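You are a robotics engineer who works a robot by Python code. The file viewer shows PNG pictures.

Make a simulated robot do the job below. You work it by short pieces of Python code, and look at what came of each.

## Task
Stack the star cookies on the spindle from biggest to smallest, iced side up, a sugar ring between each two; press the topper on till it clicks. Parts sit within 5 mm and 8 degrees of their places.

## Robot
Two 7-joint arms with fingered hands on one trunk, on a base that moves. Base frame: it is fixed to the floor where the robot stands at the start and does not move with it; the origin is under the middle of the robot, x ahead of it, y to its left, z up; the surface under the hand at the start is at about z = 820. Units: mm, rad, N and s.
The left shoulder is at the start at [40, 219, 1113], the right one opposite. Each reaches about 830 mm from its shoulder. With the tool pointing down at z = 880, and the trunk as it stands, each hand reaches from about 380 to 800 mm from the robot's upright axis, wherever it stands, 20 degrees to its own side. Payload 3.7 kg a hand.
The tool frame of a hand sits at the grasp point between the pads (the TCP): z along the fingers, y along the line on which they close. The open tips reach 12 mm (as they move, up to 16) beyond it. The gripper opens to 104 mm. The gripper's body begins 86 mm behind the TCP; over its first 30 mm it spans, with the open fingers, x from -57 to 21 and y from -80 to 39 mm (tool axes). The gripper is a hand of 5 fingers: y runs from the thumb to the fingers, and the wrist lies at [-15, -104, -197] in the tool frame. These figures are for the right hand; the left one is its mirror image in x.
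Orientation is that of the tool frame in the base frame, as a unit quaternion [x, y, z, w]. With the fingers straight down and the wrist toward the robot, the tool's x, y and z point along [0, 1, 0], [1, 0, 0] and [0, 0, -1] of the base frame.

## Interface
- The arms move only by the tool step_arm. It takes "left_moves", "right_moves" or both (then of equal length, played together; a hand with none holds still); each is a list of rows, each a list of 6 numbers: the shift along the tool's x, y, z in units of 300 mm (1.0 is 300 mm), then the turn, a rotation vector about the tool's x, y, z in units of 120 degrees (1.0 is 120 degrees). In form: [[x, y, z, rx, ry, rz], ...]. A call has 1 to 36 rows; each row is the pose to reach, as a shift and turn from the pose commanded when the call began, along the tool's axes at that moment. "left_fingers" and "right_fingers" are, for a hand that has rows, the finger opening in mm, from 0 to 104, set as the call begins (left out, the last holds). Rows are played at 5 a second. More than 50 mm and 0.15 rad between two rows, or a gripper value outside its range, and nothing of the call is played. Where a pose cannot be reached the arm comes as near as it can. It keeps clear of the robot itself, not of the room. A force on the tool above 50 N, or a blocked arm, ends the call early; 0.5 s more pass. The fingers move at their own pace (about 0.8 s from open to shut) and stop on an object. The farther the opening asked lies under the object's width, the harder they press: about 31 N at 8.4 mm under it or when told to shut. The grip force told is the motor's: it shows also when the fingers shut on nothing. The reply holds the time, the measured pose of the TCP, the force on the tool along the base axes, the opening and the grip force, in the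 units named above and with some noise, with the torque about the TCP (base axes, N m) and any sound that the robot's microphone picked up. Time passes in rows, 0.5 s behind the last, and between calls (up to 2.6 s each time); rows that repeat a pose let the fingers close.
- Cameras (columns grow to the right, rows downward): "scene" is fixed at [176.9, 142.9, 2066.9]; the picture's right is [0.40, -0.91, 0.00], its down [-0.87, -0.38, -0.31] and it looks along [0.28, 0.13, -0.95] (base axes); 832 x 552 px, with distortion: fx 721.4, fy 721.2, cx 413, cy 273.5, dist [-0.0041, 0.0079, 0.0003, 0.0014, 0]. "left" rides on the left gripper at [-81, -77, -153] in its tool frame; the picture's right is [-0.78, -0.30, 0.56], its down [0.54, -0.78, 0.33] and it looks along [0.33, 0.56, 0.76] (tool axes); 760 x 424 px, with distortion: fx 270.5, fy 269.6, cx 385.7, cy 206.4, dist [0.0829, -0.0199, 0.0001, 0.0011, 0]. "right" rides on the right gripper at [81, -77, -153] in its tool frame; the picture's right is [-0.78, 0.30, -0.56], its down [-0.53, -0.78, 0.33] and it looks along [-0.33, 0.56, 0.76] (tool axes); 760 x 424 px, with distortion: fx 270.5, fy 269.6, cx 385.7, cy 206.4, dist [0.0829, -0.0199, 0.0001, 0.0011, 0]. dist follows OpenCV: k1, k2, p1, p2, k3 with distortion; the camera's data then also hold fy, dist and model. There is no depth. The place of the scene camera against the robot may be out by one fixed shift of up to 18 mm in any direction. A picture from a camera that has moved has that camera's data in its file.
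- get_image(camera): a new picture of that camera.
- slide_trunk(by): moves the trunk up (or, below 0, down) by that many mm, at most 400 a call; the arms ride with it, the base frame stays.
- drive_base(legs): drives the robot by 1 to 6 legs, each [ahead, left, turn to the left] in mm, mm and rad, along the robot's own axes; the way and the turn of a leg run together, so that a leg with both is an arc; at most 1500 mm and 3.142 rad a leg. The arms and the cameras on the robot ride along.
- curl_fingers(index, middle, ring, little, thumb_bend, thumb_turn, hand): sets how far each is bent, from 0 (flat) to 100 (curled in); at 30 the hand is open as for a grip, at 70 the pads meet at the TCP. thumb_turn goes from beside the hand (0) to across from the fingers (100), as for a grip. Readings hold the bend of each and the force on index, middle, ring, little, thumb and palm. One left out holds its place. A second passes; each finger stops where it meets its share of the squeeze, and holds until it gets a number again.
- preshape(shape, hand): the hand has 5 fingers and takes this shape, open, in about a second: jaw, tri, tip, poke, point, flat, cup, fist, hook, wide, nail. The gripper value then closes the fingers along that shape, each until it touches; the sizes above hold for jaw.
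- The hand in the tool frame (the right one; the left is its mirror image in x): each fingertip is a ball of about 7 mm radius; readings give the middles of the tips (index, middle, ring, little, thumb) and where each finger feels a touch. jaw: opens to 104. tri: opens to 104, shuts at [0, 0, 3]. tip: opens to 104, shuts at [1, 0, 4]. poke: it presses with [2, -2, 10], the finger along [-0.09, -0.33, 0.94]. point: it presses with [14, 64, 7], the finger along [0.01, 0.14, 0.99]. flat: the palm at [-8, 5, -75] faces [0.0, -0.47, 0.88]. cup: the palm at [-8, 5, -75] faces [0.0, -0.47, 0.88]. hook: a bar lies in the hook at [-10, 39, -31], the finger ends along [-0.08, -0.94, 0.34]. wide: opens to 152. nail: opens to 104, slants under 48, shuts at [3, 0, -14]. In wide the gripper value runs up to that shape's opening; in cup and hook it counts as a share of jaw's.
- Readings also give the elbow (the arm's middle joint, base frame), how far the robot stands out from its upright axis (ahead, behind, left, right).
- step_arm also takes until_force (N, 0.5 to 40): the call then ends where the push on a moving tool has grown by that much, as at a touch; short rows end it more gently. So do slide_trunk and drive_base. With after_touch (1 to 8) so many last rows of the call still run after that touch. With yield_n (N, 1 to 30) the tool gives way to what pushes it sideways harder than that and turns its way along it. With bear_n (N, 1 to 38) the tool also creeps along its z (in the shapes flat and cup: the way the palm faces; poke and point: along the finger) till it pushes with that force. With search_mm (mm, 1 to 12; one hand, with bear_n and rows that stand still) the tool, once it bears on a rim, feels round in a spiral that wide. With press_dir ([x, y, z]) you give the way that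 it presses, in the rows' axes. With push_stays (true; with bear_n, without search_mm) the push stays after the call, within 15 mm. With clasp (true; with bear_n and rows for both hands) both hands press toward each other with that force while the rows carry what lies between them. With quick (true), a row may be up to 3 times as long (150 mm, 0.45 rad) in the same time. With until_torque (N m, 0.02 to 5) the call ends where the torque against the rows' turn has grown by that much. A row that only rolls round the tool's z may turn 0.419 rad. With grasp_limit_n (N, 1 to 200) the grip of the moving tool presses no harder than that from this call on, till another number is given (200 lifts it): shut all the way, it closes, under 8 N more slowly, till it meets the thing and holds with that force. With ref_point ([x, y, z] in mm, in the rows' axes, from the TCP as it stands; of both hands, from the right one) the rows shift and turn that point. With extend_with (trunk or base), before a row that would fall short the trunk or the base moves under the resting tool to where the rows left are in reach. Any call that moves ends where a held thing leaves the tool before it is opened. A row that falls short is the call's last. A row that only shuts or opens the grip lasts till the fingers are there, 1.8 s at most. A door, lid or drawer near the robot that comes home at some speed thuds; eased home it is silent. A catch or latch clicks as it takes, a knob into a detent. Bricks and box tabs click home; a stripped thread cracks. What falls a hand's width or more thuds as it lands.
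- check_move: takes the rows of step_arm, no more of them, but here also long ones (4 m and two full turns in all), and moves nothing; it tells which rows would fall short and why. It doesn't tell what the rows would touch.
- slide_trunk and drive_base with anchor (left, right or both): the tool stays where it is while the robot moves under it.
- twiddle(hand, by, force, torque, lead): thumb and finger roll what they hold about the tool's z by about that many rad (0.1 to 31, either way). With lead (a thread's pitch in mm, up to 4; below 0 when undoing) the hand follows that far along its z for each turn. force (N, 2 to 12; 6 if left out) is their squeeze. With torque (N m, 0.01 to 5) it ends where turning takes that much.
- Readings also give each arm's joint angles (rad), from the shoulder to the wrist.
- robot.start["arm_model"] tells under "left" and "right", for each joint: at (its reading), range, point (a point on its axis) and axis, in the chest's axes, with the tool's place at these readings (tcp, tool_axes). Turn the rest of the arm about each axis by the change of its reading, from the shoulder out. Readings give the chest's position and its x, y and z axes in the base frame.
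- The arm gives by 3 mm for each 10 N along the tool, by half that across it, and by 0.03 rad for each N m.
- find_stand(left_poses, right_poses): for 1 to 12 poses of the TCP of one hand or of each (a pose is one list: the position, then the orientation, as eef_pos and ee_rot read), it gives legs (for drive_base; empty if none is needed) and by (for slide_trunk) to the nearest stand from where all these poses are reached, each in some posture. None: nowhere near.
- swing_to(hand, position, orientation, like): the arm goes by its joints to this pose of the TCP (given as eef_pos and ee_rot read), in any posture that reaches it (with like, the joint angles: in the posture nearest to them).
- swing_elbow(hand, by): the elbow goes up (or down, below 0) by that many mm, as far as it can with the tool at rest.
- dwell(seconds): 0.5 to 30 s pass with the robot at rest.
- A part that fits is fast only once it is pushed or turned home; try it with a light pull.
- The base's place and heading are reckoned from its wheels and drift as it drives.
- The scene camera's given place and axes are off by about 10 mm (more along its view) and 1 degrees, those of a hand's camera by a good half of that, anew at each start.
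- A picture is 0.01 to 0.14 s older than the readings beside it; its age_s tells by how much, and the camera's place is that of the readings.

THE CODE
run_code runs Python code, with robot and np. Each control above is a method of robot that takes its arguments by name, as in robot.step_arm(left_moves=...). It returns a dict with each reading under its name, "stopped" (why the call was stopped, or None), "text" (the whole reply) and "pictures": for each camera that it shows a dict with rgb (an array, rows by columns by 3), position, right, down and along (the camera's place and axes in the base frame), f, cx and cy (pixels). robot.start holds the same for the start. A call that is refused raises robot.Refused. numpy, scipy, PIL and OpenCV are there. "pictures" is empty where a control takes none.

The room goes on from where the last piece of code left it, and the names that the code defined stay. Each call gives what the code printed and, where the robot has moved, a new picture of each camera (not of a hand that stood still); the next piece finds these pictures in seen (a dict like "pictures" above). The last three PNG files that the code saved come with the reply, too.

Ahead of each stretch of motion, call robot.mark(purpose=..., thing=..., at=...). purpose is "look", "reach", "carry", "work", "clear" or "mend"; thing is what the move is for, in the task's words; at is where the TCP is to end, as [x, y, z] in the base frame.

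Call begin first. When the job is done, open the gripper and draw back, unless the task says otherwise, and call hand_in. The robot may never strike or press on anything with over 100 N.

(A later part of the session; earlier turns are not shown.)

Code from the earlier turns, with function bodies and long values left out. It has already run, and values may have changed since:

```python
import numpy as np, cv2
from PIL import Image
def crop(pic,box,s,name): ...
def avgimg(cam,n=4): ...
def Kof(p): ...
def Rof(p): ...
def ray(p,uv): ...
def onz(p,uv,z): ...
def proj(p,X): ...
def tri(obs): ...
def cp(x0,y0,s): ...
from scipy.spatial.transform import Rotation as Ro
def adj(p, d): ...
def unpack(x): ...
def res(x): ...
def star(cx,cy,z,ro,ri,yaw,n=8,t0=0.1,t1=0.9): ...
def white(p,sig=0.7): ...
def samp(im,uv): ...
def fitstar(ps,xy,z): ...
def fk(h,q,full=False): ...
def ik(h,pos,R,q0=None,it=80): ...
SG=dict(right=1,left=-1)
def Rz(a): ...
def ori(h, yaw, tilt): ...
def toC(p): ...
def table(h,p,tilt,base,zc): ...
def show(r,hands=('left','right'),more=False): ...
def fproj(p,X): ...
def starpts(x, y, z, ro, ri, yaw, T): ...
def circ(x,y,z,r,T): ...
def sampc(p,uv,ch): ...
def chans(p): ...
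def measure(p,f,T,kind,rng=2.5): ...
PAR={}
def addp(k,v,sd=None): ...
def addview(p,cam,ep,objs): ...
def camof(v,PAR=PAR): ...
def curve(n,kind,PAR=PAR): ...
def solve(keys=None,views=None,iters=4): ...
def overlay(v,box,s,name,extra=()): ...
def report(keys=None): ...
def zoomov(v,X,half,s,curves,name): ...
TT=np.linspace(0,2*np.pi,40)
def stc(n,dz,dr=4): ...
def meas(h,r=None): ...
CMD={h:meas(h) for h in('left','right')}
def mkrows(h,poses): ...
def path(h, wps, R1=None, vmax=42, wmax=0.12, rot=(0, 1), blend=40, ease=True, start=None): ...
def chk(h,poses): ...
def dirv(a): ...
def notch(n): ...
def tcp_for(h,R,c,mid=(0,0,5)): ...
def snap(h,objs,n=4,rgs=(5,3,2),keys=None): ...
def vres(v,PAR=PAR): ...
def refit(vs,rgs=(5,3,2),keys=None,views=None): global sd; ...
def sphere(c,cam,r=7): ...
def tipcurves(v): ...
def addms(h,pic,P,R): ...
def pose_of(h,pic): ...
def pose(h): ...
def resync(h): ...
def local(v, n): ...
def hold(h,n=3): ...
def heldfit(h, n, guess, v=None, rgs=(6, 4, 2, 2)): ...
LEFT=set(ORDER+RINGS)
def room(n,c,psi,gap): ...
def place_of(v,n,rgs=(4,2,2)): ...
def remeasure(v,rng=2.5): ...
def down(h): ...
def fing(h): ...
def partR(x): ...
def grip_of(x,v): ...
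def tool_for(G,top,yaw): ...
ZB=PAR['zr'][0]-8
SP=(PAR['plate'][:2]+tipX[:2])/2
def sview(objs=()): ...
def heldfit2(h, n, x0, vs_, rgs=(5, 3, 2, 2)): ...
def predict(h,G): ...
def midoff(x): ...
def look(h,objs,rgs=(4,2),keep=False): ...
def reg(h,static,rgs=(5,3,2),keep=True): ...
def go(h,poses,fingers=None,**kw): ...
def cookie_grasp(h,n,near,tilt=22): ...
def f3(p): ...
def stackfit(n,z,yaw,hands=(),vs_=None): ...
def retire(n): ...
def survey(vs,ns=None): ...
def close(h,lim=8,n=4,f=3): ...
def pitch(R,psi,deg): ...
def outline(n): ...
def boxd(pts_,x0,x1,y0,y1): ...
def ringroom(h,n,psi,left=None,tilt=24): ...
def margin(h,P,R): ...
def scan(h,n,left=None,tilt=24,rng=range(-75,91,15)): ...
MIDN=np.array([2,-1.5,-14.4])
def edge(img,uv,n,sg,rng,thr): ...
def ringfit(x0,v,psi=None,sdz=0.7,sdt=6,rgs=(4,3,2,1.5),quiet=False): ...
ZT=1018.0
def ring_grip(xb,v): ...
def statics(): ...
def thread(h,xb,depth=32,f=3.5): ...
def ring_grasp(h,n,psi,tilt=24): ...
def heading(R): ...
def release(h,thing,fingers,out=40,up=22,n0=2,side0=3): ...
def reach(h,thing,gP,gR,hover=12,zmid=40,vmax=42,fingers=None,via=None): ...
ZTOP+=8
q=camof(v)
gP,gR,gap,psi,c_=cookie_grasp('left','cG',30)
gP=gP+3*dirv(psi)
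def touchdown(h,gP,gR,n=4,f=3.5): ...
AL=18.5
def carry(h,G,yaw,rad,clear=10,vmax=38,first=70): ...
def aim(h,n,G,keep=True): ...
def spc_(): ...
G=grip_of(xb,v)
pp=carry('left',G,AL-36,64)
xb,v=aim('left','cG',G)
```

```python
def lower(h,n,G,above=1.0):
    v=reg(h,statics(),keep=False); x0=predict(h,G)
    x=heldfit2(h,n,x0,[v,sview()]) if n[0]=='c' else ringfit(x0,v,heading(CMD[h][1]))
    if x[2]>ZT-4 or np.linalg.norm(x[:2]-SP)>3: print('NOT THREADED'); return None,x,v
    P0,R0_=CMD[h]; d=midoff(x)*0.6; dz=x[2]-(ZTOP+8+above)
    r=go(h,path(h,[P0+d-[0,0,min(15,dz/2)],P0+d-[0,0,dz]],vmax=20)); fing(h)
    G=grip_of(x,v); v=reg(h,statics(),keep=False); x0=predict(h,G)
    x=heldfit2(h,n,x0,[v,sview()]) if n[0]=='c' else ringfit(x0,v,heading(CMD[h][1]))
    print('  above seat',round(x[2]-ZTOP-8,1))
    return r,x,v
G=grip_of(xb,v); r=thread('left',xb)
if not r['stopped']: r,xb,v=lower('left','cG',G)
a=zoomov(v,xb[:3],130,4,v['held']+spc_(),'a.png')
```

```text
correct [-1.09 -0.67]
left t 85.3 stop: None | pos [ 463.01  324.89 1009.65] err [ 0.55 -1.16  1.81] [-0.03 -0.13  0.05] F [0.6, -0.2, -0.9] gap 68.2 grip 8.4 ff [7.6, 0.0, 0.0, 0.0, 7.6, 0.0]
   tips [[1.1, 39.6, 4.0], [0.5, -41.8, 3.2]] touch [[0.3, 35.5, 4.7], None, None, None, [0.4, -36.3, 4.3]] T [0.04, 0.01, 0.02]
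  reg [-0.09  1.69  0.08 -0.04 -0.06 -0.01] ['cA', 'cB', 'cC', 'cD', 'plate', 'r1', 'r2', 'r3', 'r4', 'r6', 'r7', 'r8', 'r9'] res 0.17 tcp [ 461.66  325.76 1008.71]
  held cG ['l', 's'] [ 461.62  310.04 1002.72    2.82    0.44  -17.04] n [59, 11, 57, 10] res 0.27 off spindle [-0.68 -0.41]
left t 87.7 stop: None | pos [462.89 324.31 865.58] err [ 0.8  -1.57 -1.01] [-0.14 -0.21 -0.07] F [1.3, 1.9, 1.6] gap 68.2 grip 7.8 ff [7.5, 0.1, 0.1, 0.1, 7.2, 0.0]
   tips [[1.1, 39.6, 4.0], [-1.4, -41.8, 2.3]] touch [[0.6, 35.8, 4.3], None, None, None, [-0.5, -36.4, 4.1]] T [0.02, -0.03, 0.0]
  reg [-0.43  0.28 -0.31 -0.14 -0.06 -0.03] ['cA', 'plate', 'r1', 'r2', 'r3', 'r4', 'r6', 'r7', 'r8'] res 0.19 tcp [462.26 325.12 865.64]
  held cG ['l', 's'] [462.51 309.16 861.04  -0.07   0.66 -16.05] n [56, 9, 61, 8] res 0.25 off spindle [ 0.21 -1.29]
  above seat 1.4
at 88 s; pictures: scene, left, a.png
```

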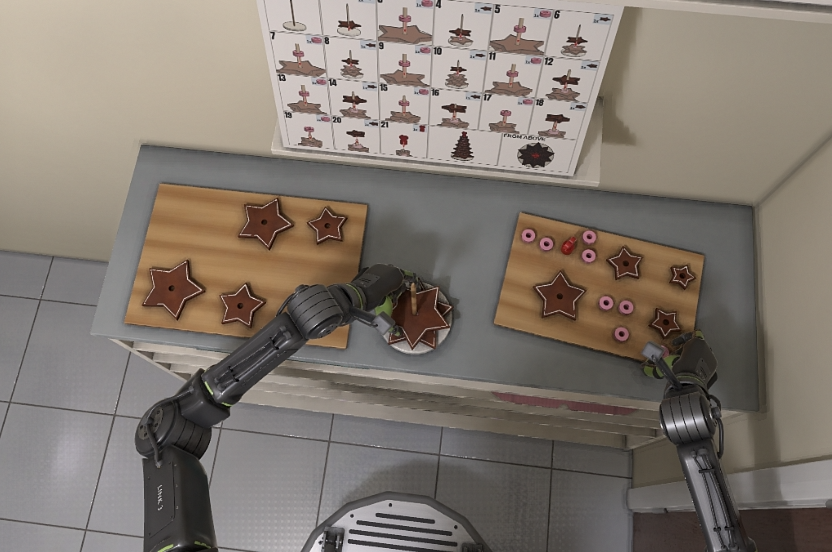

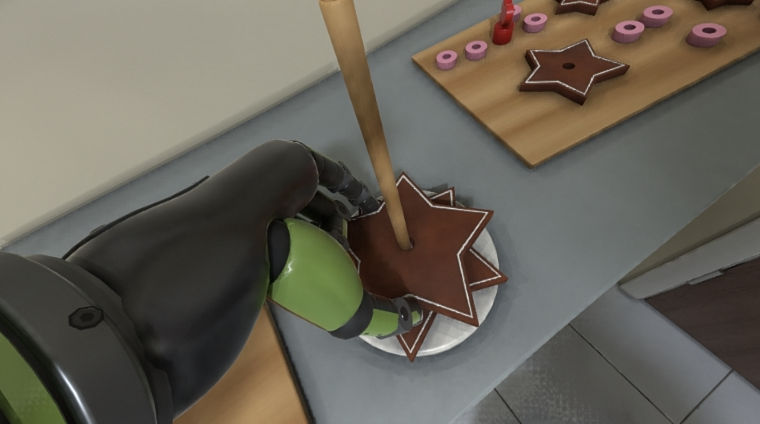

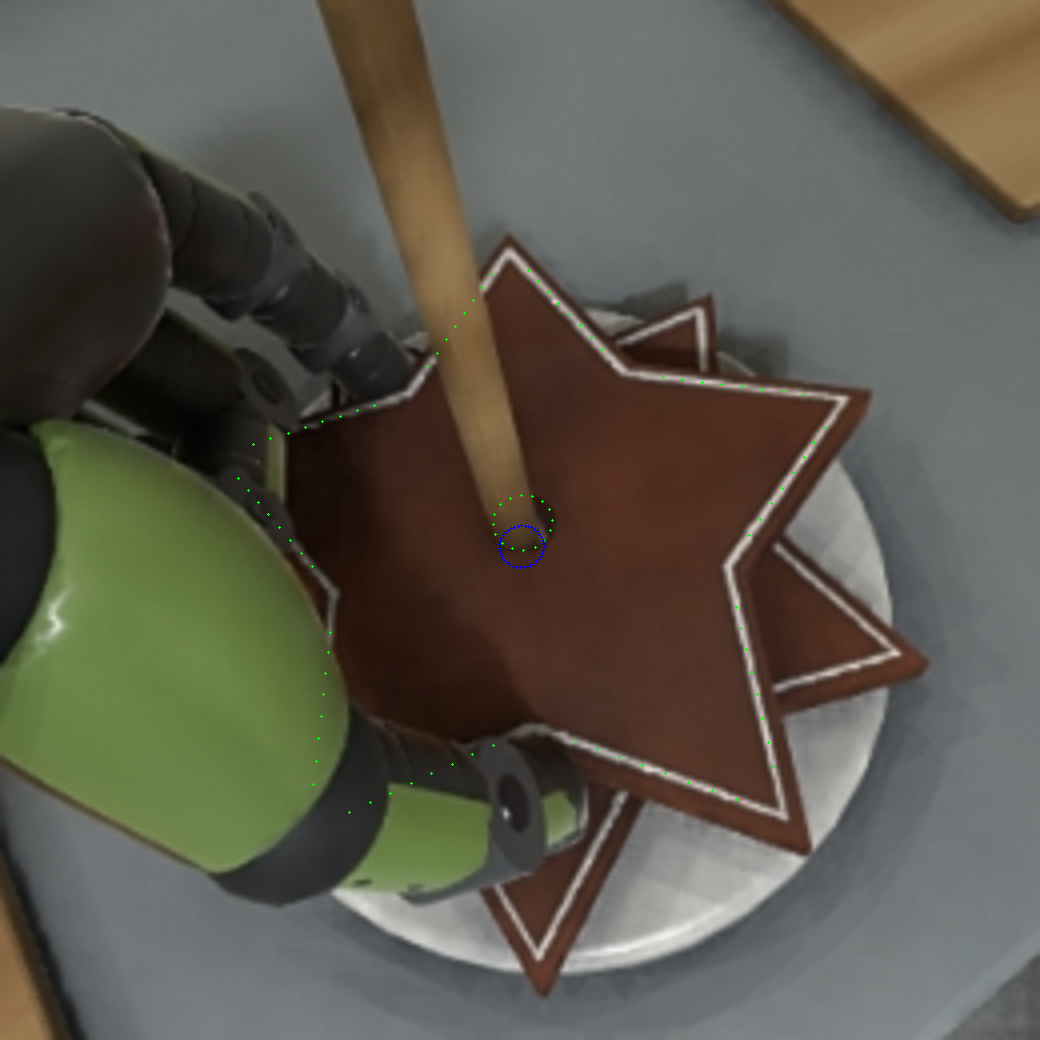

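```python
def release(h,thing,fingers,out=40,up=22,n0=2,side0=3,up0=12):
    P0,R0_=CMD[h]; u=dirv(heading(R0_)-90*SG[h]); e=P0+u*out+[0,0,up]
    robot.mark(purpose='clear',thing=thing,at=f3(e))
    r=go(h,hold(h,n0)+path(h,[P0+u*side0+[0,0,up0],e],vmax=20,blend=8,ease=False),fingers=fingers); return r
release('left','second star cookie',81,out=30,up=28,up0=17)
gP,gR,gap,psi,c_=cookie_grasp('left','cI',25); print(gP,gap,psi,room('cI',c_,psi,81),'thumb',toC(c_-48*dirv(psi)))
reach('left','third star cookie',gP,gR,hover=14,zmid=35)
vs=sview(); survey(vs); xs=stackfit('cG',ZTOP+8.5,-17,vs_=[vs])
vr=reg('right',[n for n in statics() if n!='r9'],keep=False); old=PAR['r9'].copy(); place_of(vr,'r9'); print(old)
```

```text
left t 89.8 stop: None | pos [463.28 353.39 893.48] err [ 1.74 -1.72 -0.16] [-0.17 -0.05 -0.02] F [-0.4, 1.0, 0.3] gap 83.1 grip 0.0 ff [0.0, 0.1, 0.0, 0.0, 0.0, 0.0]
[324.94 741.1  836.95] 65.90716220390897 20.399479005775298 [(np.float64(107.5), 'cJ'), (np.float64(99.3), 'cJ')] thumb [489.11 601.66   0.  ]
left t 93.6 stop: None | pos [325.77 742.24 850.14] err [ 0.83  1.14 -0.81] [ 0.16  0.16 -0.23] F [0.0, -0.1, 0.4] gap 83.1 grip 0.1 ff [0.1, 0.0, 0.0, 0.1, 0.1, 0.1]
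   q [0.653, 1.133, -0.478, 1.272, 1.56, -1.035, -0.005] elbow [ 141.5   645.35 1008.5 ]
  survey cA:0.1(39) cB:0.0(40) cC:0.1(40) cD:0.0(40) cF:0.0(40) cH:0.0(40) cI:0.0(40) cJ:0.0(40) r1:0.1(24) r2:0.0(24) r3:0.0(24) r4:0.1(24) r6:0.1(24) r7:0.2(24) r8:0.1(24) r9:--
  held cG ['s'] [462.67 309.29 859.7   -0.12  -0.32 -16.2 ] n [75, 9] res 0.17 off spindle [ 0.38 -1.16]
  reg [ 0.89  1.2  -0.51  0.06 -0.07 -0.04] ['cA', 'cB', 'cC', 'cD', 'r3', 'r4', 'r6', 'r7', 'r8'] res 0.19 tcp [581.52 -98.15 837.77]
  part r9 [ 579.34 -101.03] [10, 7]
[ 579.15 -100.97]
at 94 s; pictures: scene, left
```

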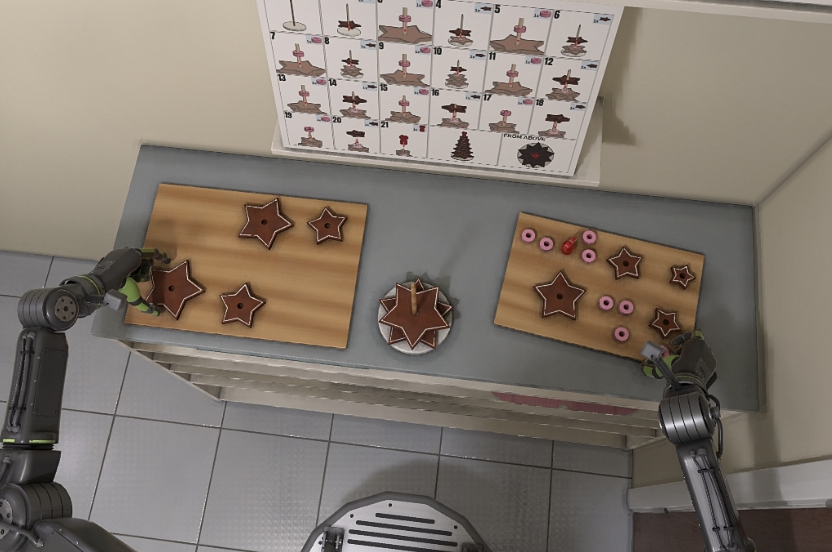

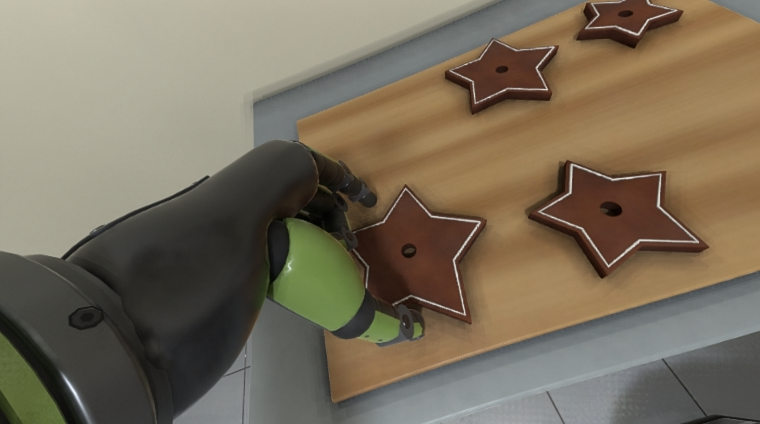

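```python
ZTOP=860.2
def pick_ring(h,n,psi,tilt=24,shift=0.):
    gP,gR=ring_grasp(h,n,psi,tilt); gP=gP+shift*dirv(psi)
    robot.mark(purpose='reach',thing='sugar ring',at=f3(gP))
    r=touchdown(h,gP,gR,f=3)
    oth=[m for m in statics() if m!=n]
    v=reg(h,oth,keep=False); print('  height over plan',round(CMD[h][0][2]-gP[2],1))
    x=ringfit(np.r_[PAR[n],ZB+8,0,0],v,psi,sdz=.2,sdt=2); P,R=CMD[h]; rel=R.T@(x[:3]-P)-MIDN*[SG[h],1,1]; print('  ring from mid',rel)
    if CMD[h][0][2]-gP[2]>2.2 or abs(rel[0])>3.5 or abs(rel[1])>6: print('CHECK'); return None,x,v
    r=close(h,lim=5,n=4,f=3)
    v=reg(h,oth,keep=False); x=ringfit(np.r_[x[:2],ZB+8,0,0],v,psi,sdz=.2); G=ring_grip(x,v)
    robot.mark(purpose='carry',thing='sugar ring',at=f3([*SP,ZTOP-4]))
    P0,R0_=CMD[h]; r=go(h,[(P0+[0,0,z],R0_) for z in (4,11,20)]); fing(h)
    v=reg(h,oth,keep=False); x=ringfit(predict(h,G),v,psi)
    zoomov(v,x[:3],40,10,v['held']+tipcurves(v),'a.png')
    return r,x,v
r,xb,vr=pick_ring('right','r9',-40,shift=2.5)
```

```text
Traceback (most recent call last):
  File "code56", line 6, in pick_ring
    r=touchdown(h,gP,gR,f=3)
  File "code52", line 5, in touchdown
    r=go(h,rows+[rows[-1]]*n,bear_n=f,press_dir=down(h)); fing(h)
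  File "code31", line 16, in go
    def go(h,poses,fingers=None,**kw): return _go(h,poses,fingers,**kw)
                                              ~~~^^^^^^^^^^^^^^^^^^^^^^
  File "code17", line 22, in go
    r=robot.step_arm(**a,**kw); last=r; resync(h); P,R=CMD[h]
Refused: row 1 steps farther than a row can; nothing moved
at 94 s; pictures: scene
```

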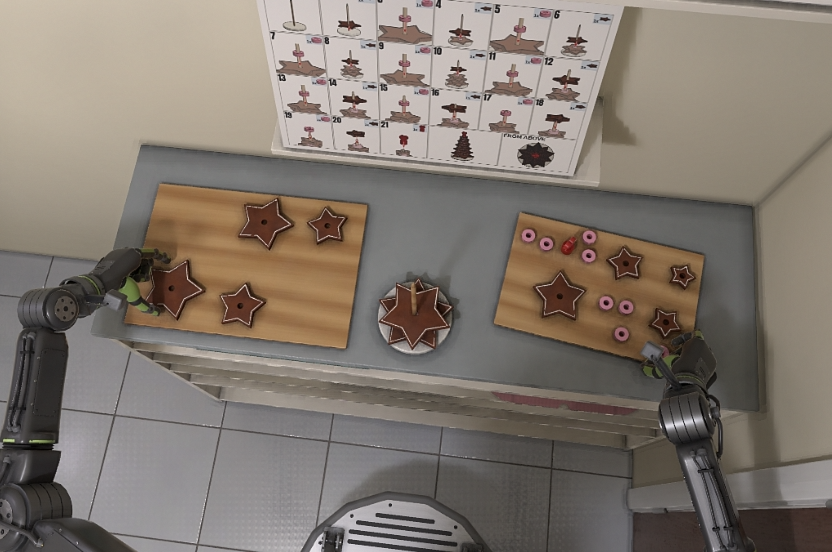

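```python
def touchdown(h,gP,gR,n=4,f=3.5):
    P0,R0_=CMD[h]; rv=Ro.from_matrix(R0_.T@gR).as_rotvec(); m=max(1,int(np.ceil((P0[2]-gP[2]-3.5)/7)),int(np.ceil(np.linalg.norm(rv)/.12))); rows=[]
    for t in np.arange(1,m+1)/m:
        u=min(1,t*1.5) if m>1 else 1
        rows.append((np.r_[P0[:2]+(gP-P0)[:2]*u,P0[2]+(gP[2]+3.5-P0[2])*t],R0_@Ro.from_rotvec(rv*t).as_matrix()))
    r=go(h,rows+[rows[-1]]*n,bear_n=f,press_dir=down(h)); fing(h)
    ff=r[h+'_finger forces']
    if ff[0]+ff[4]<1.5: r=go(h,hold(h,3),bear_n=f,press_dir=down(h)); fing(h)
    return r
r,xb,vr=pick_ring('right','r9',-40,shift=2.5)
```

```text
right t 95.1 stop: None | pos [ 584.82 -100.17  821.82] err [ 0.15  0.72 -3.86] [-0.12 -0.13  0.1 ] F [0.2, -0.6, 3.6] gap 36.1 grip 0.2 ff [1.0, 0.1, 0.0, 0.0, 2.7, 0.0]
   tips [[2.3, 24.9, -14.0], [1.4, -25.9, -14.4]] touch [[-3.0, 20.1, -8.2], None, None, None, [-2.2, -28.1, -8.2]] T [0.03, 0.08, 0.04]
  reg [ 0.93  0.42 -0.47  0.13 -0.04 -0.03] ['cA', 'cB', 'cC', 'cD', 'r3', 'r4', 'r6', 'r7', 'r8'] res 0.23 tcp [ 584.34 -100.78  822.3 ]
  height over plan 0.1
  ring [ 579.4  -101.11  835.2     1.95    2.06] [8, 8, 14, 14, 26] res 0.27 off spindle [ 117.1  -411.56]
  ring from mid [ 0.14 -2.01  1.22]
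right t 96.4 stop: None | pos [584.28 -99.88 821.31] err [-0.06  0.9  -0.99] [ 0.06  0.2  -0.06] F [-0.5, -0.2, 3.0] gap 18.8 grip 4.9 ff [6.0, 0.1, 0.0, 0.1, 7.7, 0.0]
   tips [[2.7, 14.2, -13.7], [3.7, -19.6, -15.2]] touch [[-0.2, 11.1, -10.1], None, None, None, [1.7, -15.2, -11.4]] T [-0.02, -0.01, 0.02]
  reg [ 1.    0.36 -0.41  0.12 -0.05 -0.03] ['cA', 'cB', 'cC', 'cD', 'r3', 'r4', 'r6', 'r7', 'r8'] res 0.22 tcp [ 583.84 -100.56  821.78]
  ring [ 579.89 -101.03  835.22    2.82    1.44] [7, 8, 13, 15, 26] res 0.23 off spindle [ 117.59 -411.48]
right t 97.8 stop: None | pos [ 584.47 -100.28  839.88] err [ 0.63  0.27 -1.9 ] [-0.07  0.13 -0.01] F [0.5, 0.1, 0.0] gap 18.3 grip 3.4 ff [3.7, 0.1, 0.0, 0.0, 3.7, 0.0]
   tips [[3.2, 14.7, -12.7], [3.7, -19.6, -15.2]] touch [[1.1, 9.6, -11.2], None, None, None, [4.4, -12.4, -13.1]] T [0.01, 0.0, -0.01]
  reg [ 1.85  0.41  0.69  0.05 -0.06 -0.01] ['cA', 'cB', 'cC', 'cD', 'r3', 'r4', 'r6', 'r7', 'r8'] res 0.25 tcp [ 583.96 -101.98  839.49]
  ring [ 579.67 -102.12  852.61    1.7     2.77] [10, 8, 14, 14, 26] res 0.28 off spindle [ 117.37 -412.57]
at 98 s; pictures: scene, right, a.png
```

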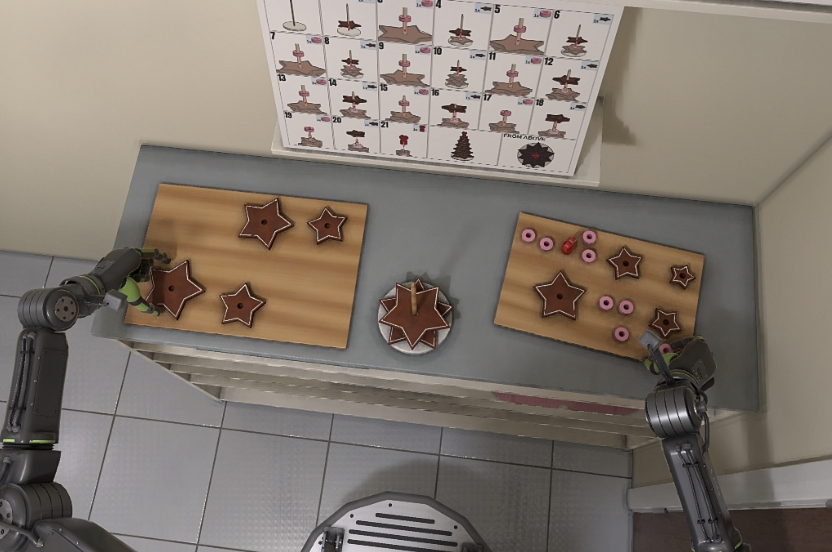

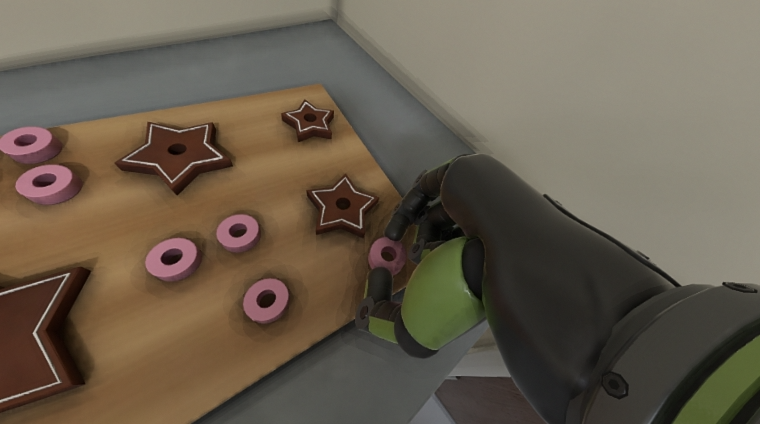

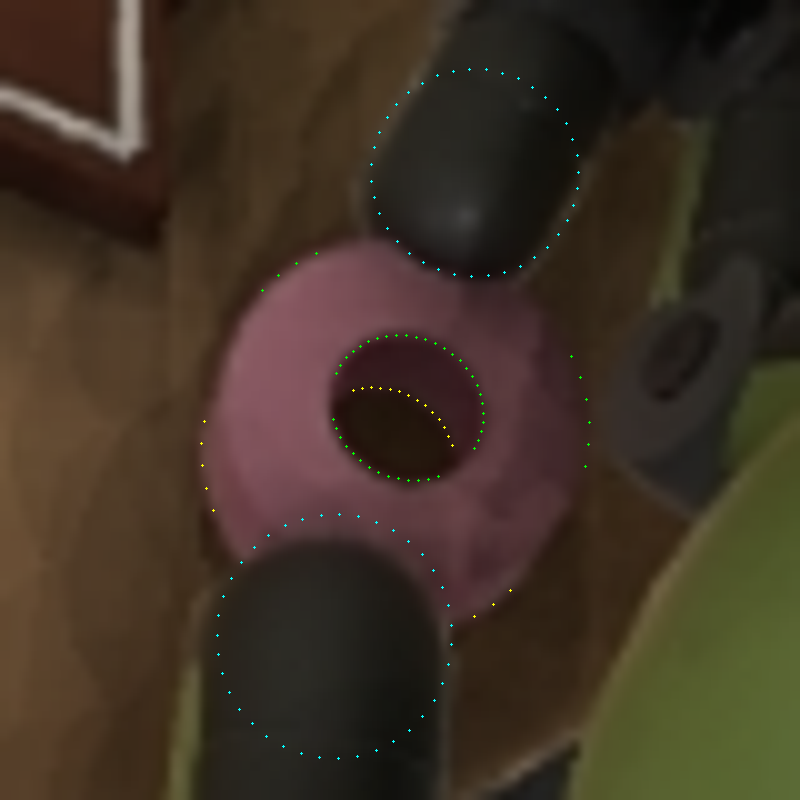

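```python
def put(h,n,G,yaw,rad,maxoff=4.0):
    LEFT.discard(n)
    r=go(h,carry(h,G,yaw,rad)); fing(h)
    x,v=aim(h,n,G); ims=[zoomov(v,x[:3],45 if n[0]=='r' else 110,9 if n[0]=='r' else 810/220,v['held']+spc_(),None)]
    ff=r[h+'_finger forces']
    if r['stopped'] or min(ff[0],ff[4])<1.2 or np.linalg.norm(x[:2]-SP)>maxoff or np.linalg.norm(x[3:5])>10 or x[2]-8-ZT<2:
        print('CHECK'); Image.fromarray(ims[0]).save('a.png'); return None,x,v
    G=grip_of(x,v); r=thread(h,x,depth=int(4*np.ceil((x[2]-ZT+14)/4)))
    if r['stopped']: Image.fromarray(ims[0]).save('a.png'); return None,x,v
    r,x,v=lower(h,n,G)
    ims.append(zoomov(v,x[:3],45 if n[0]=='r' else 110,9 if n[0]=='r' else 810/220,v['held']+spc_(),None)); Image.fromarray(np.hstack(ims)).save('a.png')
    return r,x,v
r,xb,vr=put('right','r9',ring_grip(xb,vr),20-heading(CMD['right'][1]),14)
for n in ('r8','r6','r7'): scan('right',n,rng=range(-60,61,15))
```

```text
carry rows 18 least clearance 10.3 heading 20.0 tilt 23.9
right t 102.4 stop: None | pos [ 468.3   315.85 1024.74] err [3.96 1.62 1.87] [ 0.03  0.13 -0.38] F [0.6, -0.1, -0.2] gap 18.3 grip 3.0 ff [3.5, 0.0, 0.0, 0.1, 3.5, 0.1]
   tips [[3.2, 14.7, -12.7], [3.7, -19.6, -15.2]] touch [[0.5, 9.3, -12.3], None, None, None, [4.3, -13.1, -14.2]] T [-0.01, 0.01, -0.03]
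  reg [ 0.56  0.16 -1.12  0.1  -0.08 -0.08] ['cF', 'cH', 'cI', 'cJ', 'plate'] res 0.17 tcp [ 468.06  315.46 1025.78]
  ring [ 466.38  311.7  1037.83    0.38    0.41] [11, 9, 13, 15, 25] res 0.47 off spindle [4.08 1.24]
CHECK
r8 -60: 14 cC/idx m0.26 | -45: 14 cC/idx m0.48 | -30: 13 r7/idx m0.66 | -15: 4 r7/idx m0.71 | 0: -0 r7/idx m0.82 | 15: -8 cC/kn m0.96 | 30: -11 cC/kn m0.89 | 45: -9 cC/kn m0.71 | 60: -10 r7/kn m0.53
r6 -60: -16 r8/kn m0.30 | -45: -13 r8/kn m0.49 | -30: -10 r7/kn m0.69 | -15: -16 r7/kn m0.87 | 0: -17 r7/kn m0.98 | 15: -16 r7/kn m0.98 | 30: -10 r7/kn m0.87 | 45: -3 r7/kn m0.70 | 60: -9 cB/kn m0.41
r7 -60: -8 r6/thb m0.35 | -45: -6 cC/kn m0.55 | -30: -15 cC/kn m0.75 | -15: -13 cC/kn m0.92 | 0: -12 cC/kn m1.00 | 15: -10 cC/kn m0.97 | 30: -3 cC/kn m0.84 | 45: 9 r8/thb m0.66 | 60: -2 cB/kn m-1.00
at 102 s; pictures: scene, right, a.png
```

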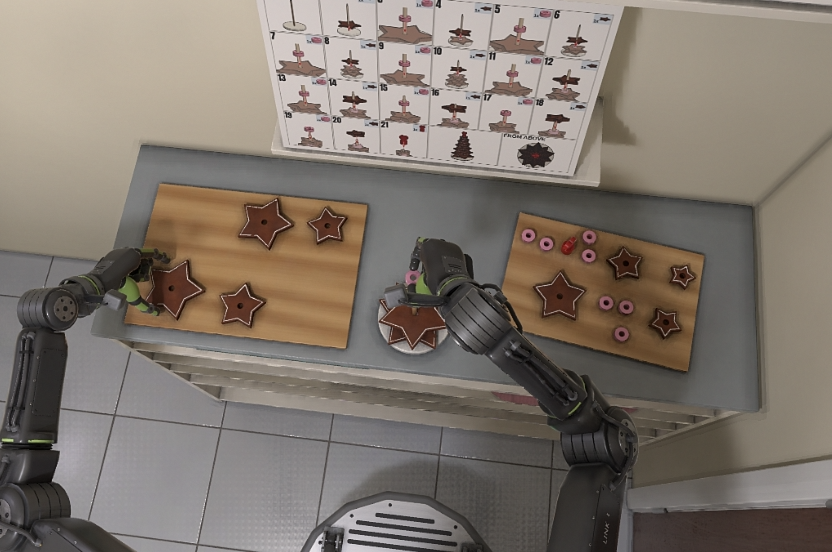

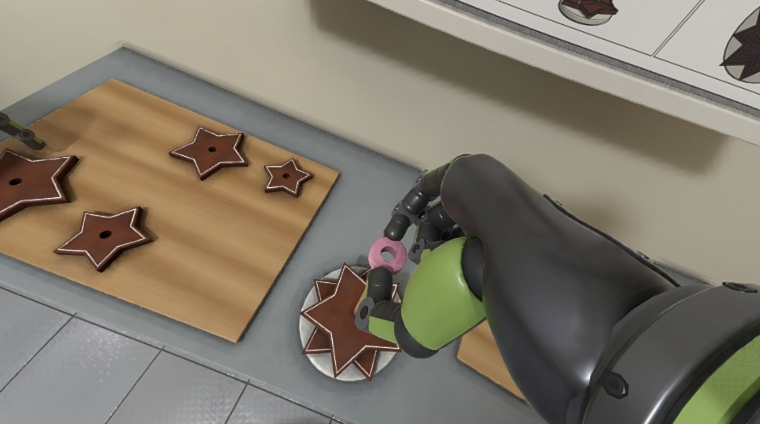

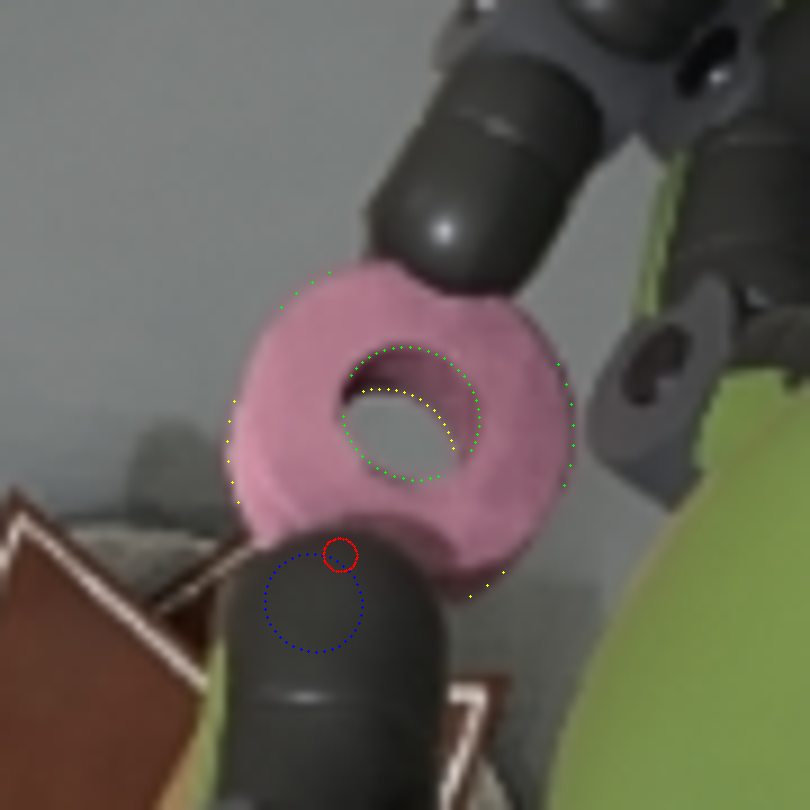

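```python
def put2(h,n,x,v):
    G=grip_of(x,v); r=thread(h,x,depth=int(4*np.ceil((x[2]-ZT+14)/4)))
    if r['stopped']: return None,x,v
    r,x,v=lower(h,n,G)
    zoomov(v,x[:3],45 if n[0]=='r' else 110,9 if n[0]=='r' else 810/220,v['held']+spc_(),'a.png')
    return r,x,v
r,xb,vr=put2('right','r9',xb,vr)
```

```text
correct [-4.05 -1.27]
right t 104.7 stop: None | pos [463.13 313.59 988.26] err [-0.88 -0.6  -1.51] [-0.09  0.1  -0.12] F [-0.3, 0.5, -0.1] gap 18.3 grip 3.4 ff [3.5, 0.1, 0.0, 0.0, 3.5, 0.0]
   tips [[3.2, 14.7, -12.7], [3.7, -19.6, -15.2]] touch [[1.1, 9.9, -12.1], None, None, None, [3.5, -13.6, -14.6]] T [-0.01, 0.03, -0.02]
  reg [ 0.4   0.21 -0.45  0.13 -0.01 -0.07] ['cF', 'cH', 'cI', 'cJ', 'plate'] res 0.18 tcp [463.31 313.32 988.76]
  ring [ 462.11  309.7  1000.45    1.92    0.73] [10, 7, 2, 14, 14] res 0.51 off spindle [-0.18 -0.75]
right t 106.8 stop: None | pos [462.33 314.69 858.05] err [-1.13  1.    0.54] [0.06 0.06 0.05] F [-0.6, -0.9, 1.6] gap 18.4 grip 3.3 ff [3.7, 0.1, 0.1, 0.0, 4.7, 0.0]
   tips [[3.2, 14.7, -12.7], [3.7, -19.6, -15.2]] touch [[1.0, 9.6, -11.6], None, None, None, [2.5, -14.4, -11.0]] T [0.0, 0.01, 0.02]
  reg [ 1.71 -0.33  1.45  0.04  0.06  0.02] ['cF', 'cH', 'plate', 'r1', 'r2', 'r3', 'r4'] res 0.18 tcp [464.5  313.75 857.43]
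  ring [463.39 310.06 868.75   3.56  -2.8 ] [11, 9, 4, 15, 11] res 0.37 off spindle [ 1.09 -0.4 ]
  above seat 0.6
at 107 s; pictures: scene, right, a.png
```

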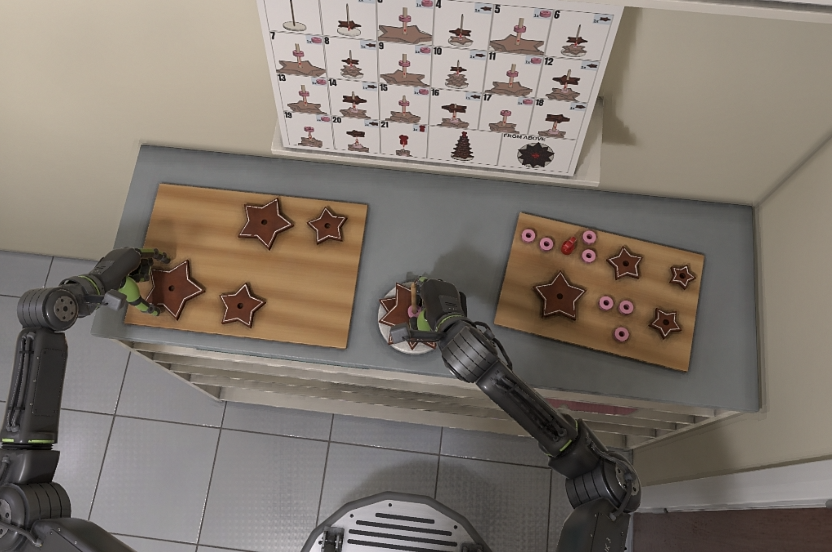

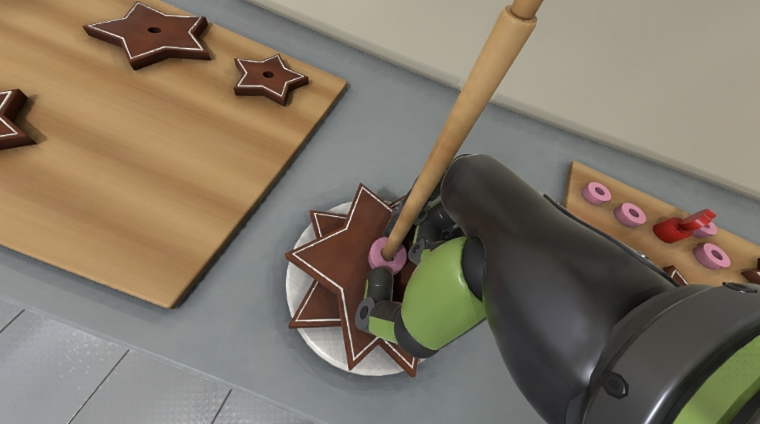

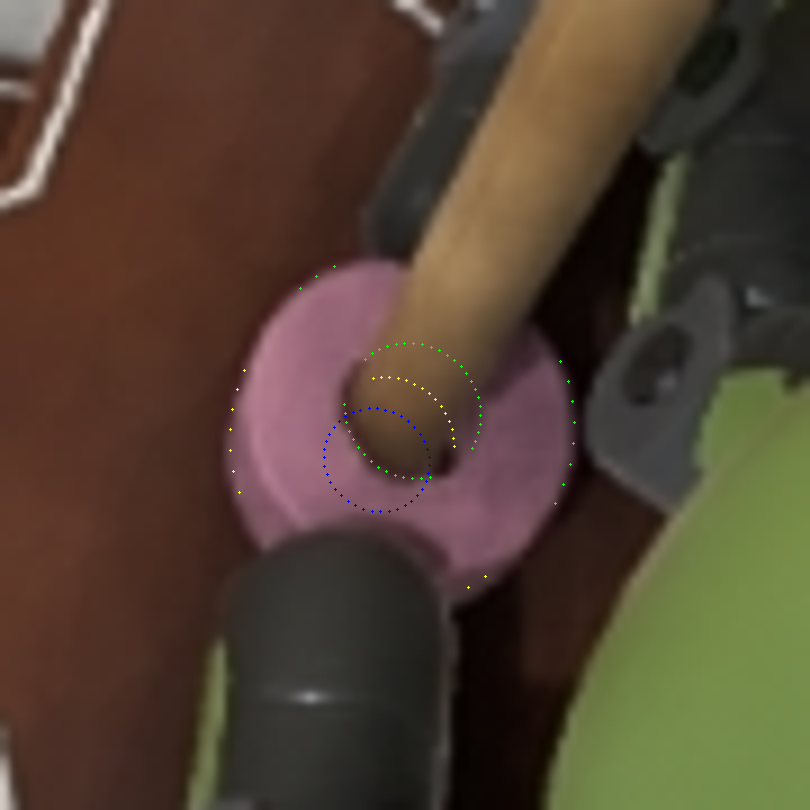

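```python
def release(h,thing,fingers,out=40,up=22,n0=2,side0=3,up0=12,rise=0.):
    P0,R0_=CMD[h]; u=dirv(heading(R0_)-90*SG[h]); e=P0+u*out+[0,0,up]
    robot.mark(purpose='clear',thing=thing,at=f3(e))
    r=go(h,[(P0+[0,0,rise],R0_)]*n0+path(h,[P0+u*side0+[0,0,up0],e],vmax=20,blend=8,ease=False),fingers=fingers); return r
release('right','sugar ring',36,rise=1.2)
gP,gR=ring_grasp('right','r8',-30); reach('right','sugar ring',gP,gR,hover=10)
vs=sview(); survey(vs); stackfit('cG',861,-16,vs_=[vs])
ZTOP=869.5
def pick_cookie(h,n,thing,near,shift=0.,lim=8,tilt=22):
    oth=[m for m in statics() if m!=n]
    v=reg(h,oth,keep=False); old=PAR[n].copy(); place_of(v,n)
    if np.linalg.norm(old[:2]-PAR[n][:2])>3 or np.array_equal(old,PAR[n]): print('CHECK moved'); return None,None,v
    gP,gR,gap,psi,c_=cookie_grasp(h,n,near,tilt); gP=gP+shift*dirv(psi)+[0,0,DZ[h]]
    robot.mark(purpose='reach',thing=thing,at=f3(gP))
    r=touchdown(h,gP,gR,f=4); v=reg(h,oth,keep=False); dz=CMD[h][0][2]-gP[2]; print('  height over plan',round(dz,1),'aside',(CMD[h][0]-gP)[:2])
    if dz>3: print('CHECK'); return None,None,v
    r=close(h,lim=lim,n=5,f=3)
    v=reg(h,oth,keep=False); place_of(v,n,(6,4,2))
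    G=grip_of(np.r_[PAR[n][:2],ZB+8,0,0,PAR[n][2]],v)
    robot.mark(purpose='carry',thing=thing,at=f3([*SP,ZTOP+12]))
    P0,R0_=CMD[h]; r=go(h,[(P0+[0,0,z],R0_) for z in (3,8,16,25)]); fing(h)
    v=reg(h,oth,keep=False); x=heldfit2(h,n,predict(h,G),[v]); print('  from tcp',x[:3]-v['pose'][0])
    zoomov(v,x[:3],110,4,v['held']+tipcurves(v),'b.png'); return r,x,v
DZ={'left':0.,'right':2.}
r,xb,v=pick_cookie('left','cI','third star cookie',25)
```

```text
right t 108.3 stop: None | pos [475.24 276.78 877.65] err [-2.77  0.69 -1.78] [0.02 0.06 0.01] F [-0.1, 0.4, 0.6] gap 36.9 grip 0.2 ff [0.0, 0.0, 0.0, 0.0, 0.0, 0.0]
right t 111.8 stop: None | pos [586.38 -25.79 832.82] err [ 1.67 -0.59  0.64] [-0.32  0.04 -0.14] F [0.2, -0.3, 0.1] gap 36.7 grip 0.1 ff [0.0, 0.0, 0.1, 0.0, 0.1, 0.0]
   q [0.49, 0.911, -0.466, 1.857, 0.468, -1.335, 1.504] elbow [ 157.73 -324.07  945.9 ]
  survey cA:0.1(39) cB:0.0(40) cC:0.2(22) cD:0.1(40) cF:0.0(40) cH:0.0(40) cI:0.0(38) cJ:0.0(40) r1:0.1(24) r2:0.0(24) r3:0.1(24) r4:0.1(24) r6:0.1(24) r7:0.1(24) r8:0.2(13)
  held cG ['s'] [462.64 309.27 859.95  -0.1   -0.18 -16.27] n [75, 16] res 0.22 off spindle [ 0.34 -1.18]
  reg [ 0.33  0.27 -1.19 -0.08 -0.08  0.02] ['cF', 'cH', 'cJ'] res 0.17 tcp [325.67 742.39 851.01]
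  part cI [329.95 727.28   2.41] [33]
left t 113.2 stop: None | pos [326.45 740.75 840.26] err [ 1.59 -0.21 -0.19] [-0.2  -0.27 -0.24] F [-0.6, 0.9, 4.0] gap 82.0 grip 0.1 ff [0.0, 0.0, 0.0, 0.0, 4.2, 0.0]
   tips [[-0.4, 47.1, 4.6], [0.4, -49.0, 2.9]] touch [None, None, None, None, [4.6, -54.1, 10.1]] T [-0.08, 0.22, -0.04]
  reg [-0.42  1.47  0.41 -0.09 -0.05 -0.04] ['cF', 'cH', 'cJ'] res 0.14 tcp [325.11 741.49 839.18]
  height over plan 2.2 aside [0.25 0.53]
left t 114.9 stop: None | pos [325.75 741.02 839.92] err [ 0.64 -0.48  0.74] [-0.04 -0.14  0.04] F [-0.9, 0.8, 2.8] gap 62.2 grip 8.2 ff [6.5, 0.1, 0.0, 0.0, 9.5, 0.0]
   tips [[-0.5, 34.7, 4.0], [-0.2, -41.1, 2.7]] touch [[-0.5, 31.0, 3.7], None, None, None, [0.1, -38.6, 5.9]] T [-0.04, 0.13, -0.03]
  reg [ 0.42  0.97 -0.58 -0.01 -0.04  0.01] ['cF', 'cH', 'cJ'] res 0.18 tcp [324.58 740.71 839.82]
  part cI [327.69 725.78   2.71] [31]
left t 116.1 stop: None | pos [325.58 741.25 863.73] err [ 1.    0.54 -1.09] [ 0.11 -0.19 -0.03] F [0.8, -0.1, 0.3] gap 63.2 grip 7.5 ff [7.3, 0.0, 0.1, 0.1, 7.4, 0.1]
   tips [[0.0, 36.5, 4.3], [-1.1, -39.4, 3.6]] touch [[0.3, 31.5, 4.1], None, None, None, [-0.3, -35.4, 3.5]] T [0.02, -0.02, 0.01]
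  reg [ 0.5  -0.02 -0.26 -0.06  0.01 -0.03] ['cF', 'cH', 'cJ'] res 0.14 tcp [325.31 740.68 863.76]
  held cI ['l'] [329.15 726.15 858.66   3.11   0.76   2.48] n [65, 16] res 0.21 off spindle [-133.15  415.7 ]
  from tcp [  3.84 -14.53  -5.1 ]
at 116 s; pictures: scene, right, left, b.png
```

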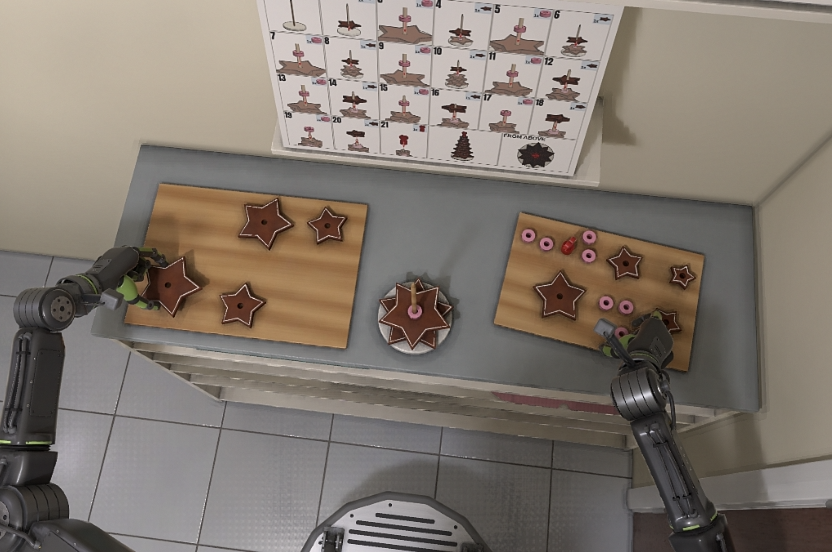

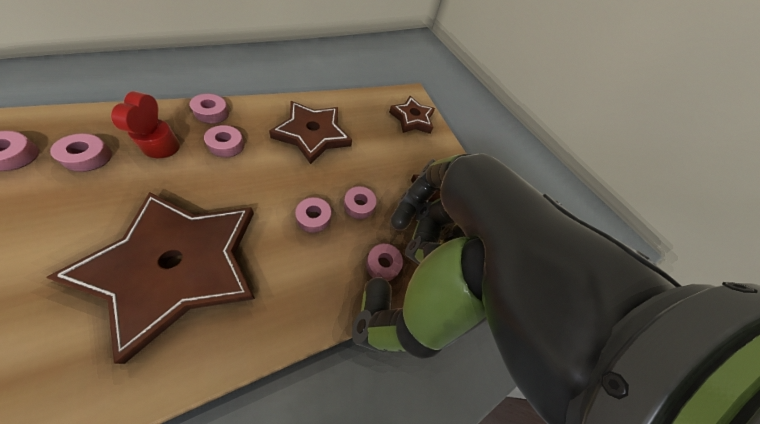

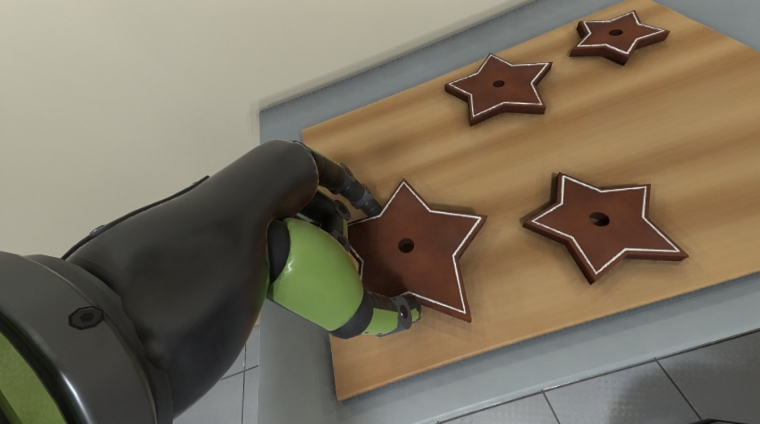

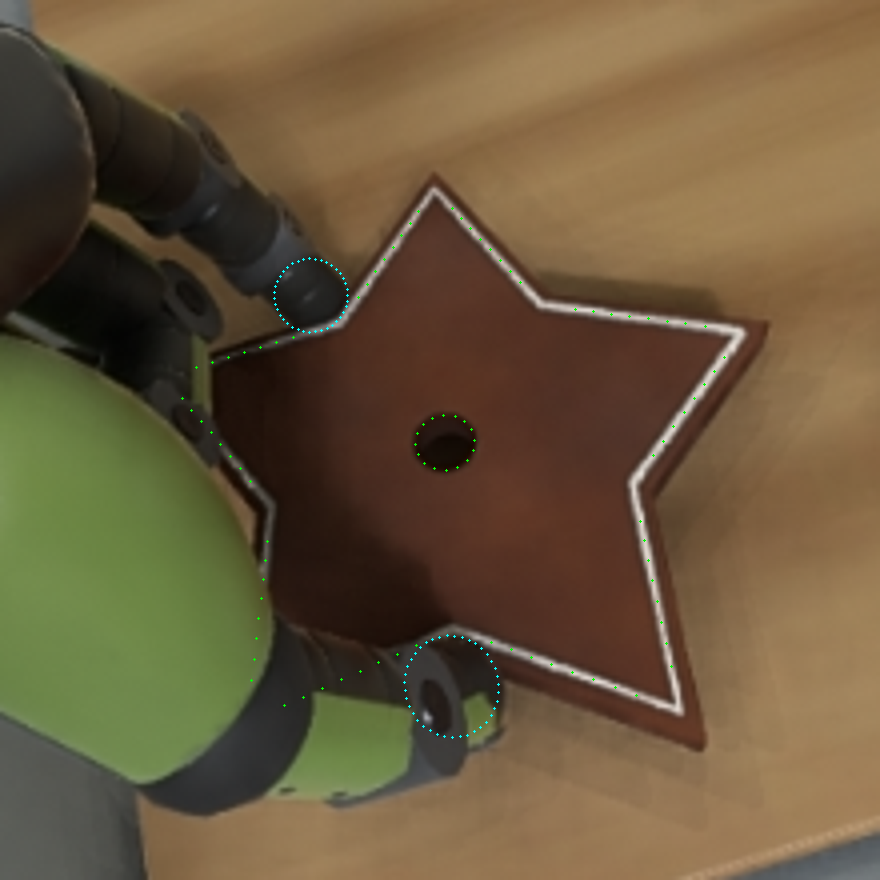

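```python
AL=18.2
def put(h,n,G,yaw,rad,maxoff=6.0):
    LEFT.discard(n)
    r=go(h,carry(h,G,yaw,rad)); fing(h)
    x,v=aim(h,n,G); zoomov(v,x[:3],45 if n[0]=='r' else 110,9 if n[0]=='r' else 810/220,v['held']+spc_(),'b.png')
    ff=r[h+'_finger forces']
    if r['stopped'] or min(ff[0],ff[4])<1.2 or np.linalg.norm(x[:2]-SP)>maxoff or np.linalg.norm(x[3:5])>10 or x[2]-8-ZT<4:
        print('CHECK'); return None,x,v
    return put2(h,n,x,v)
r,xb,v=put('left','cI',grip_of(xb,v),AL,59)
```

```text
carry rows 18 least clearance 10.3 heading 36.0 tilt 25.4
left t 120.7 stop: None | pos [ 457.06  324.03 1039.37] err [ 2.52  0.41 -0.89] [-0.12  0.09  0.33] F [0.3, -0.3, -0.6] gap 61.1 grip 8.4 ff [7.4, 0.0, 0.0, 0.0, 7.4, 0.1]
   tips [[0.4, 36.0, 3.8], [-0.7, -40.3, 3.4]] touch [[0.4, 31.8, 3.7], None, None, None, [-1.3, -34.6, 4.6]] T [-0.01, -0.02, 0.02]
  reg [-0.87  1.82 -0.88 -0.1  -0.09  0.  ] ['cA', 'cB', 'plate', 'r1', 'r2', 'r3', 'r4', 'r6', 'r7'] res 0.14 tcp [ 454.47  324.42 1039.22]
  held cI ['l'] [ 461.83  311.48 1034.5     0.75    1.3    19.17] n [65, 9] res 0.24 off spindle [-0.47  1.03]
  held cI ['l', 's'] [ 461.85  311.45 1034.47    0.82    1.27   19.15] n [65, 9, 41, 7] res 0.38 off spindle [-0.45  1.  ]
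  correct [ 0.53 -1.06]
left t 122.7 stop: None | pos [ 457.66  320.78 1006.15] err [ 2.65 -2.57 -1.06] [-0.06 -0.12 -0.05] F [-0.1, -0.4, -0.1] gap 61.9 grip 8.4 ff [7.7, 0.0, 0.1, 0.0, 7.6, 0.0]
   tips [[0.4, 36.0, 3.8], [-0.8, -39.5, 3.4]] touch [[-0.2, 31.9, 3.6], None, None, None, [0.0, -35.3, 4.8]] T [-0.03, -0.01, 0.01]
  reg [-2.33  1.29 -0.16 -0.02 -0.08  0.02] ['cA', 'cB', 'plate', 'r1', 'r2', 'r3', 'r4', 'r6'] res 0.13 tcp [ 455.61  322.9  1006.02]
  held cI ['l', 's'] [ 462.99  310.07 1000.88    1.38    0.98   19.03] n [65, 6, 44, 4] res 0.28 off spindle [ 0.69 -0.38]
left t 125.0 stop: None | pos [457.31 322.78 885.5 ] err [ 2.08 -0.29  1.86] [-0.01 -0.03 -0.02] F [-0.3, -0.5, -0.5] gap 61.9 grip 8.2 ff [7.8, 0.0, 0.1, 0.0, 7.7, 0.1]
   tips [[0.4, 36.0, 3.8], [-0.8, -39.5, 3.4]] touch [[-0.3, 32.2, 3.8], None, None, None, [0.2, -35.2, 3.9]] T [0.01, 0.03, -0.01]
  reg [-1.43  1.98 -0.32 -0.04 -0.1  -0.03] ['cA', 'cF', 'cH', 'plate', 'r1', 'r2', 'r3', 'r4'] res 0.21 tcp [454.83 323.91 884.96]
  held cI ['l', 's'] [462.24 311.04 879.84   1.04   1.06  18.96] n [60, 7, 45, 5] res 0.27 off spindle [-0.05  0.59]
  above seat 2.3
at 125 s; pictures: scene, left, b.png, a.png
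```

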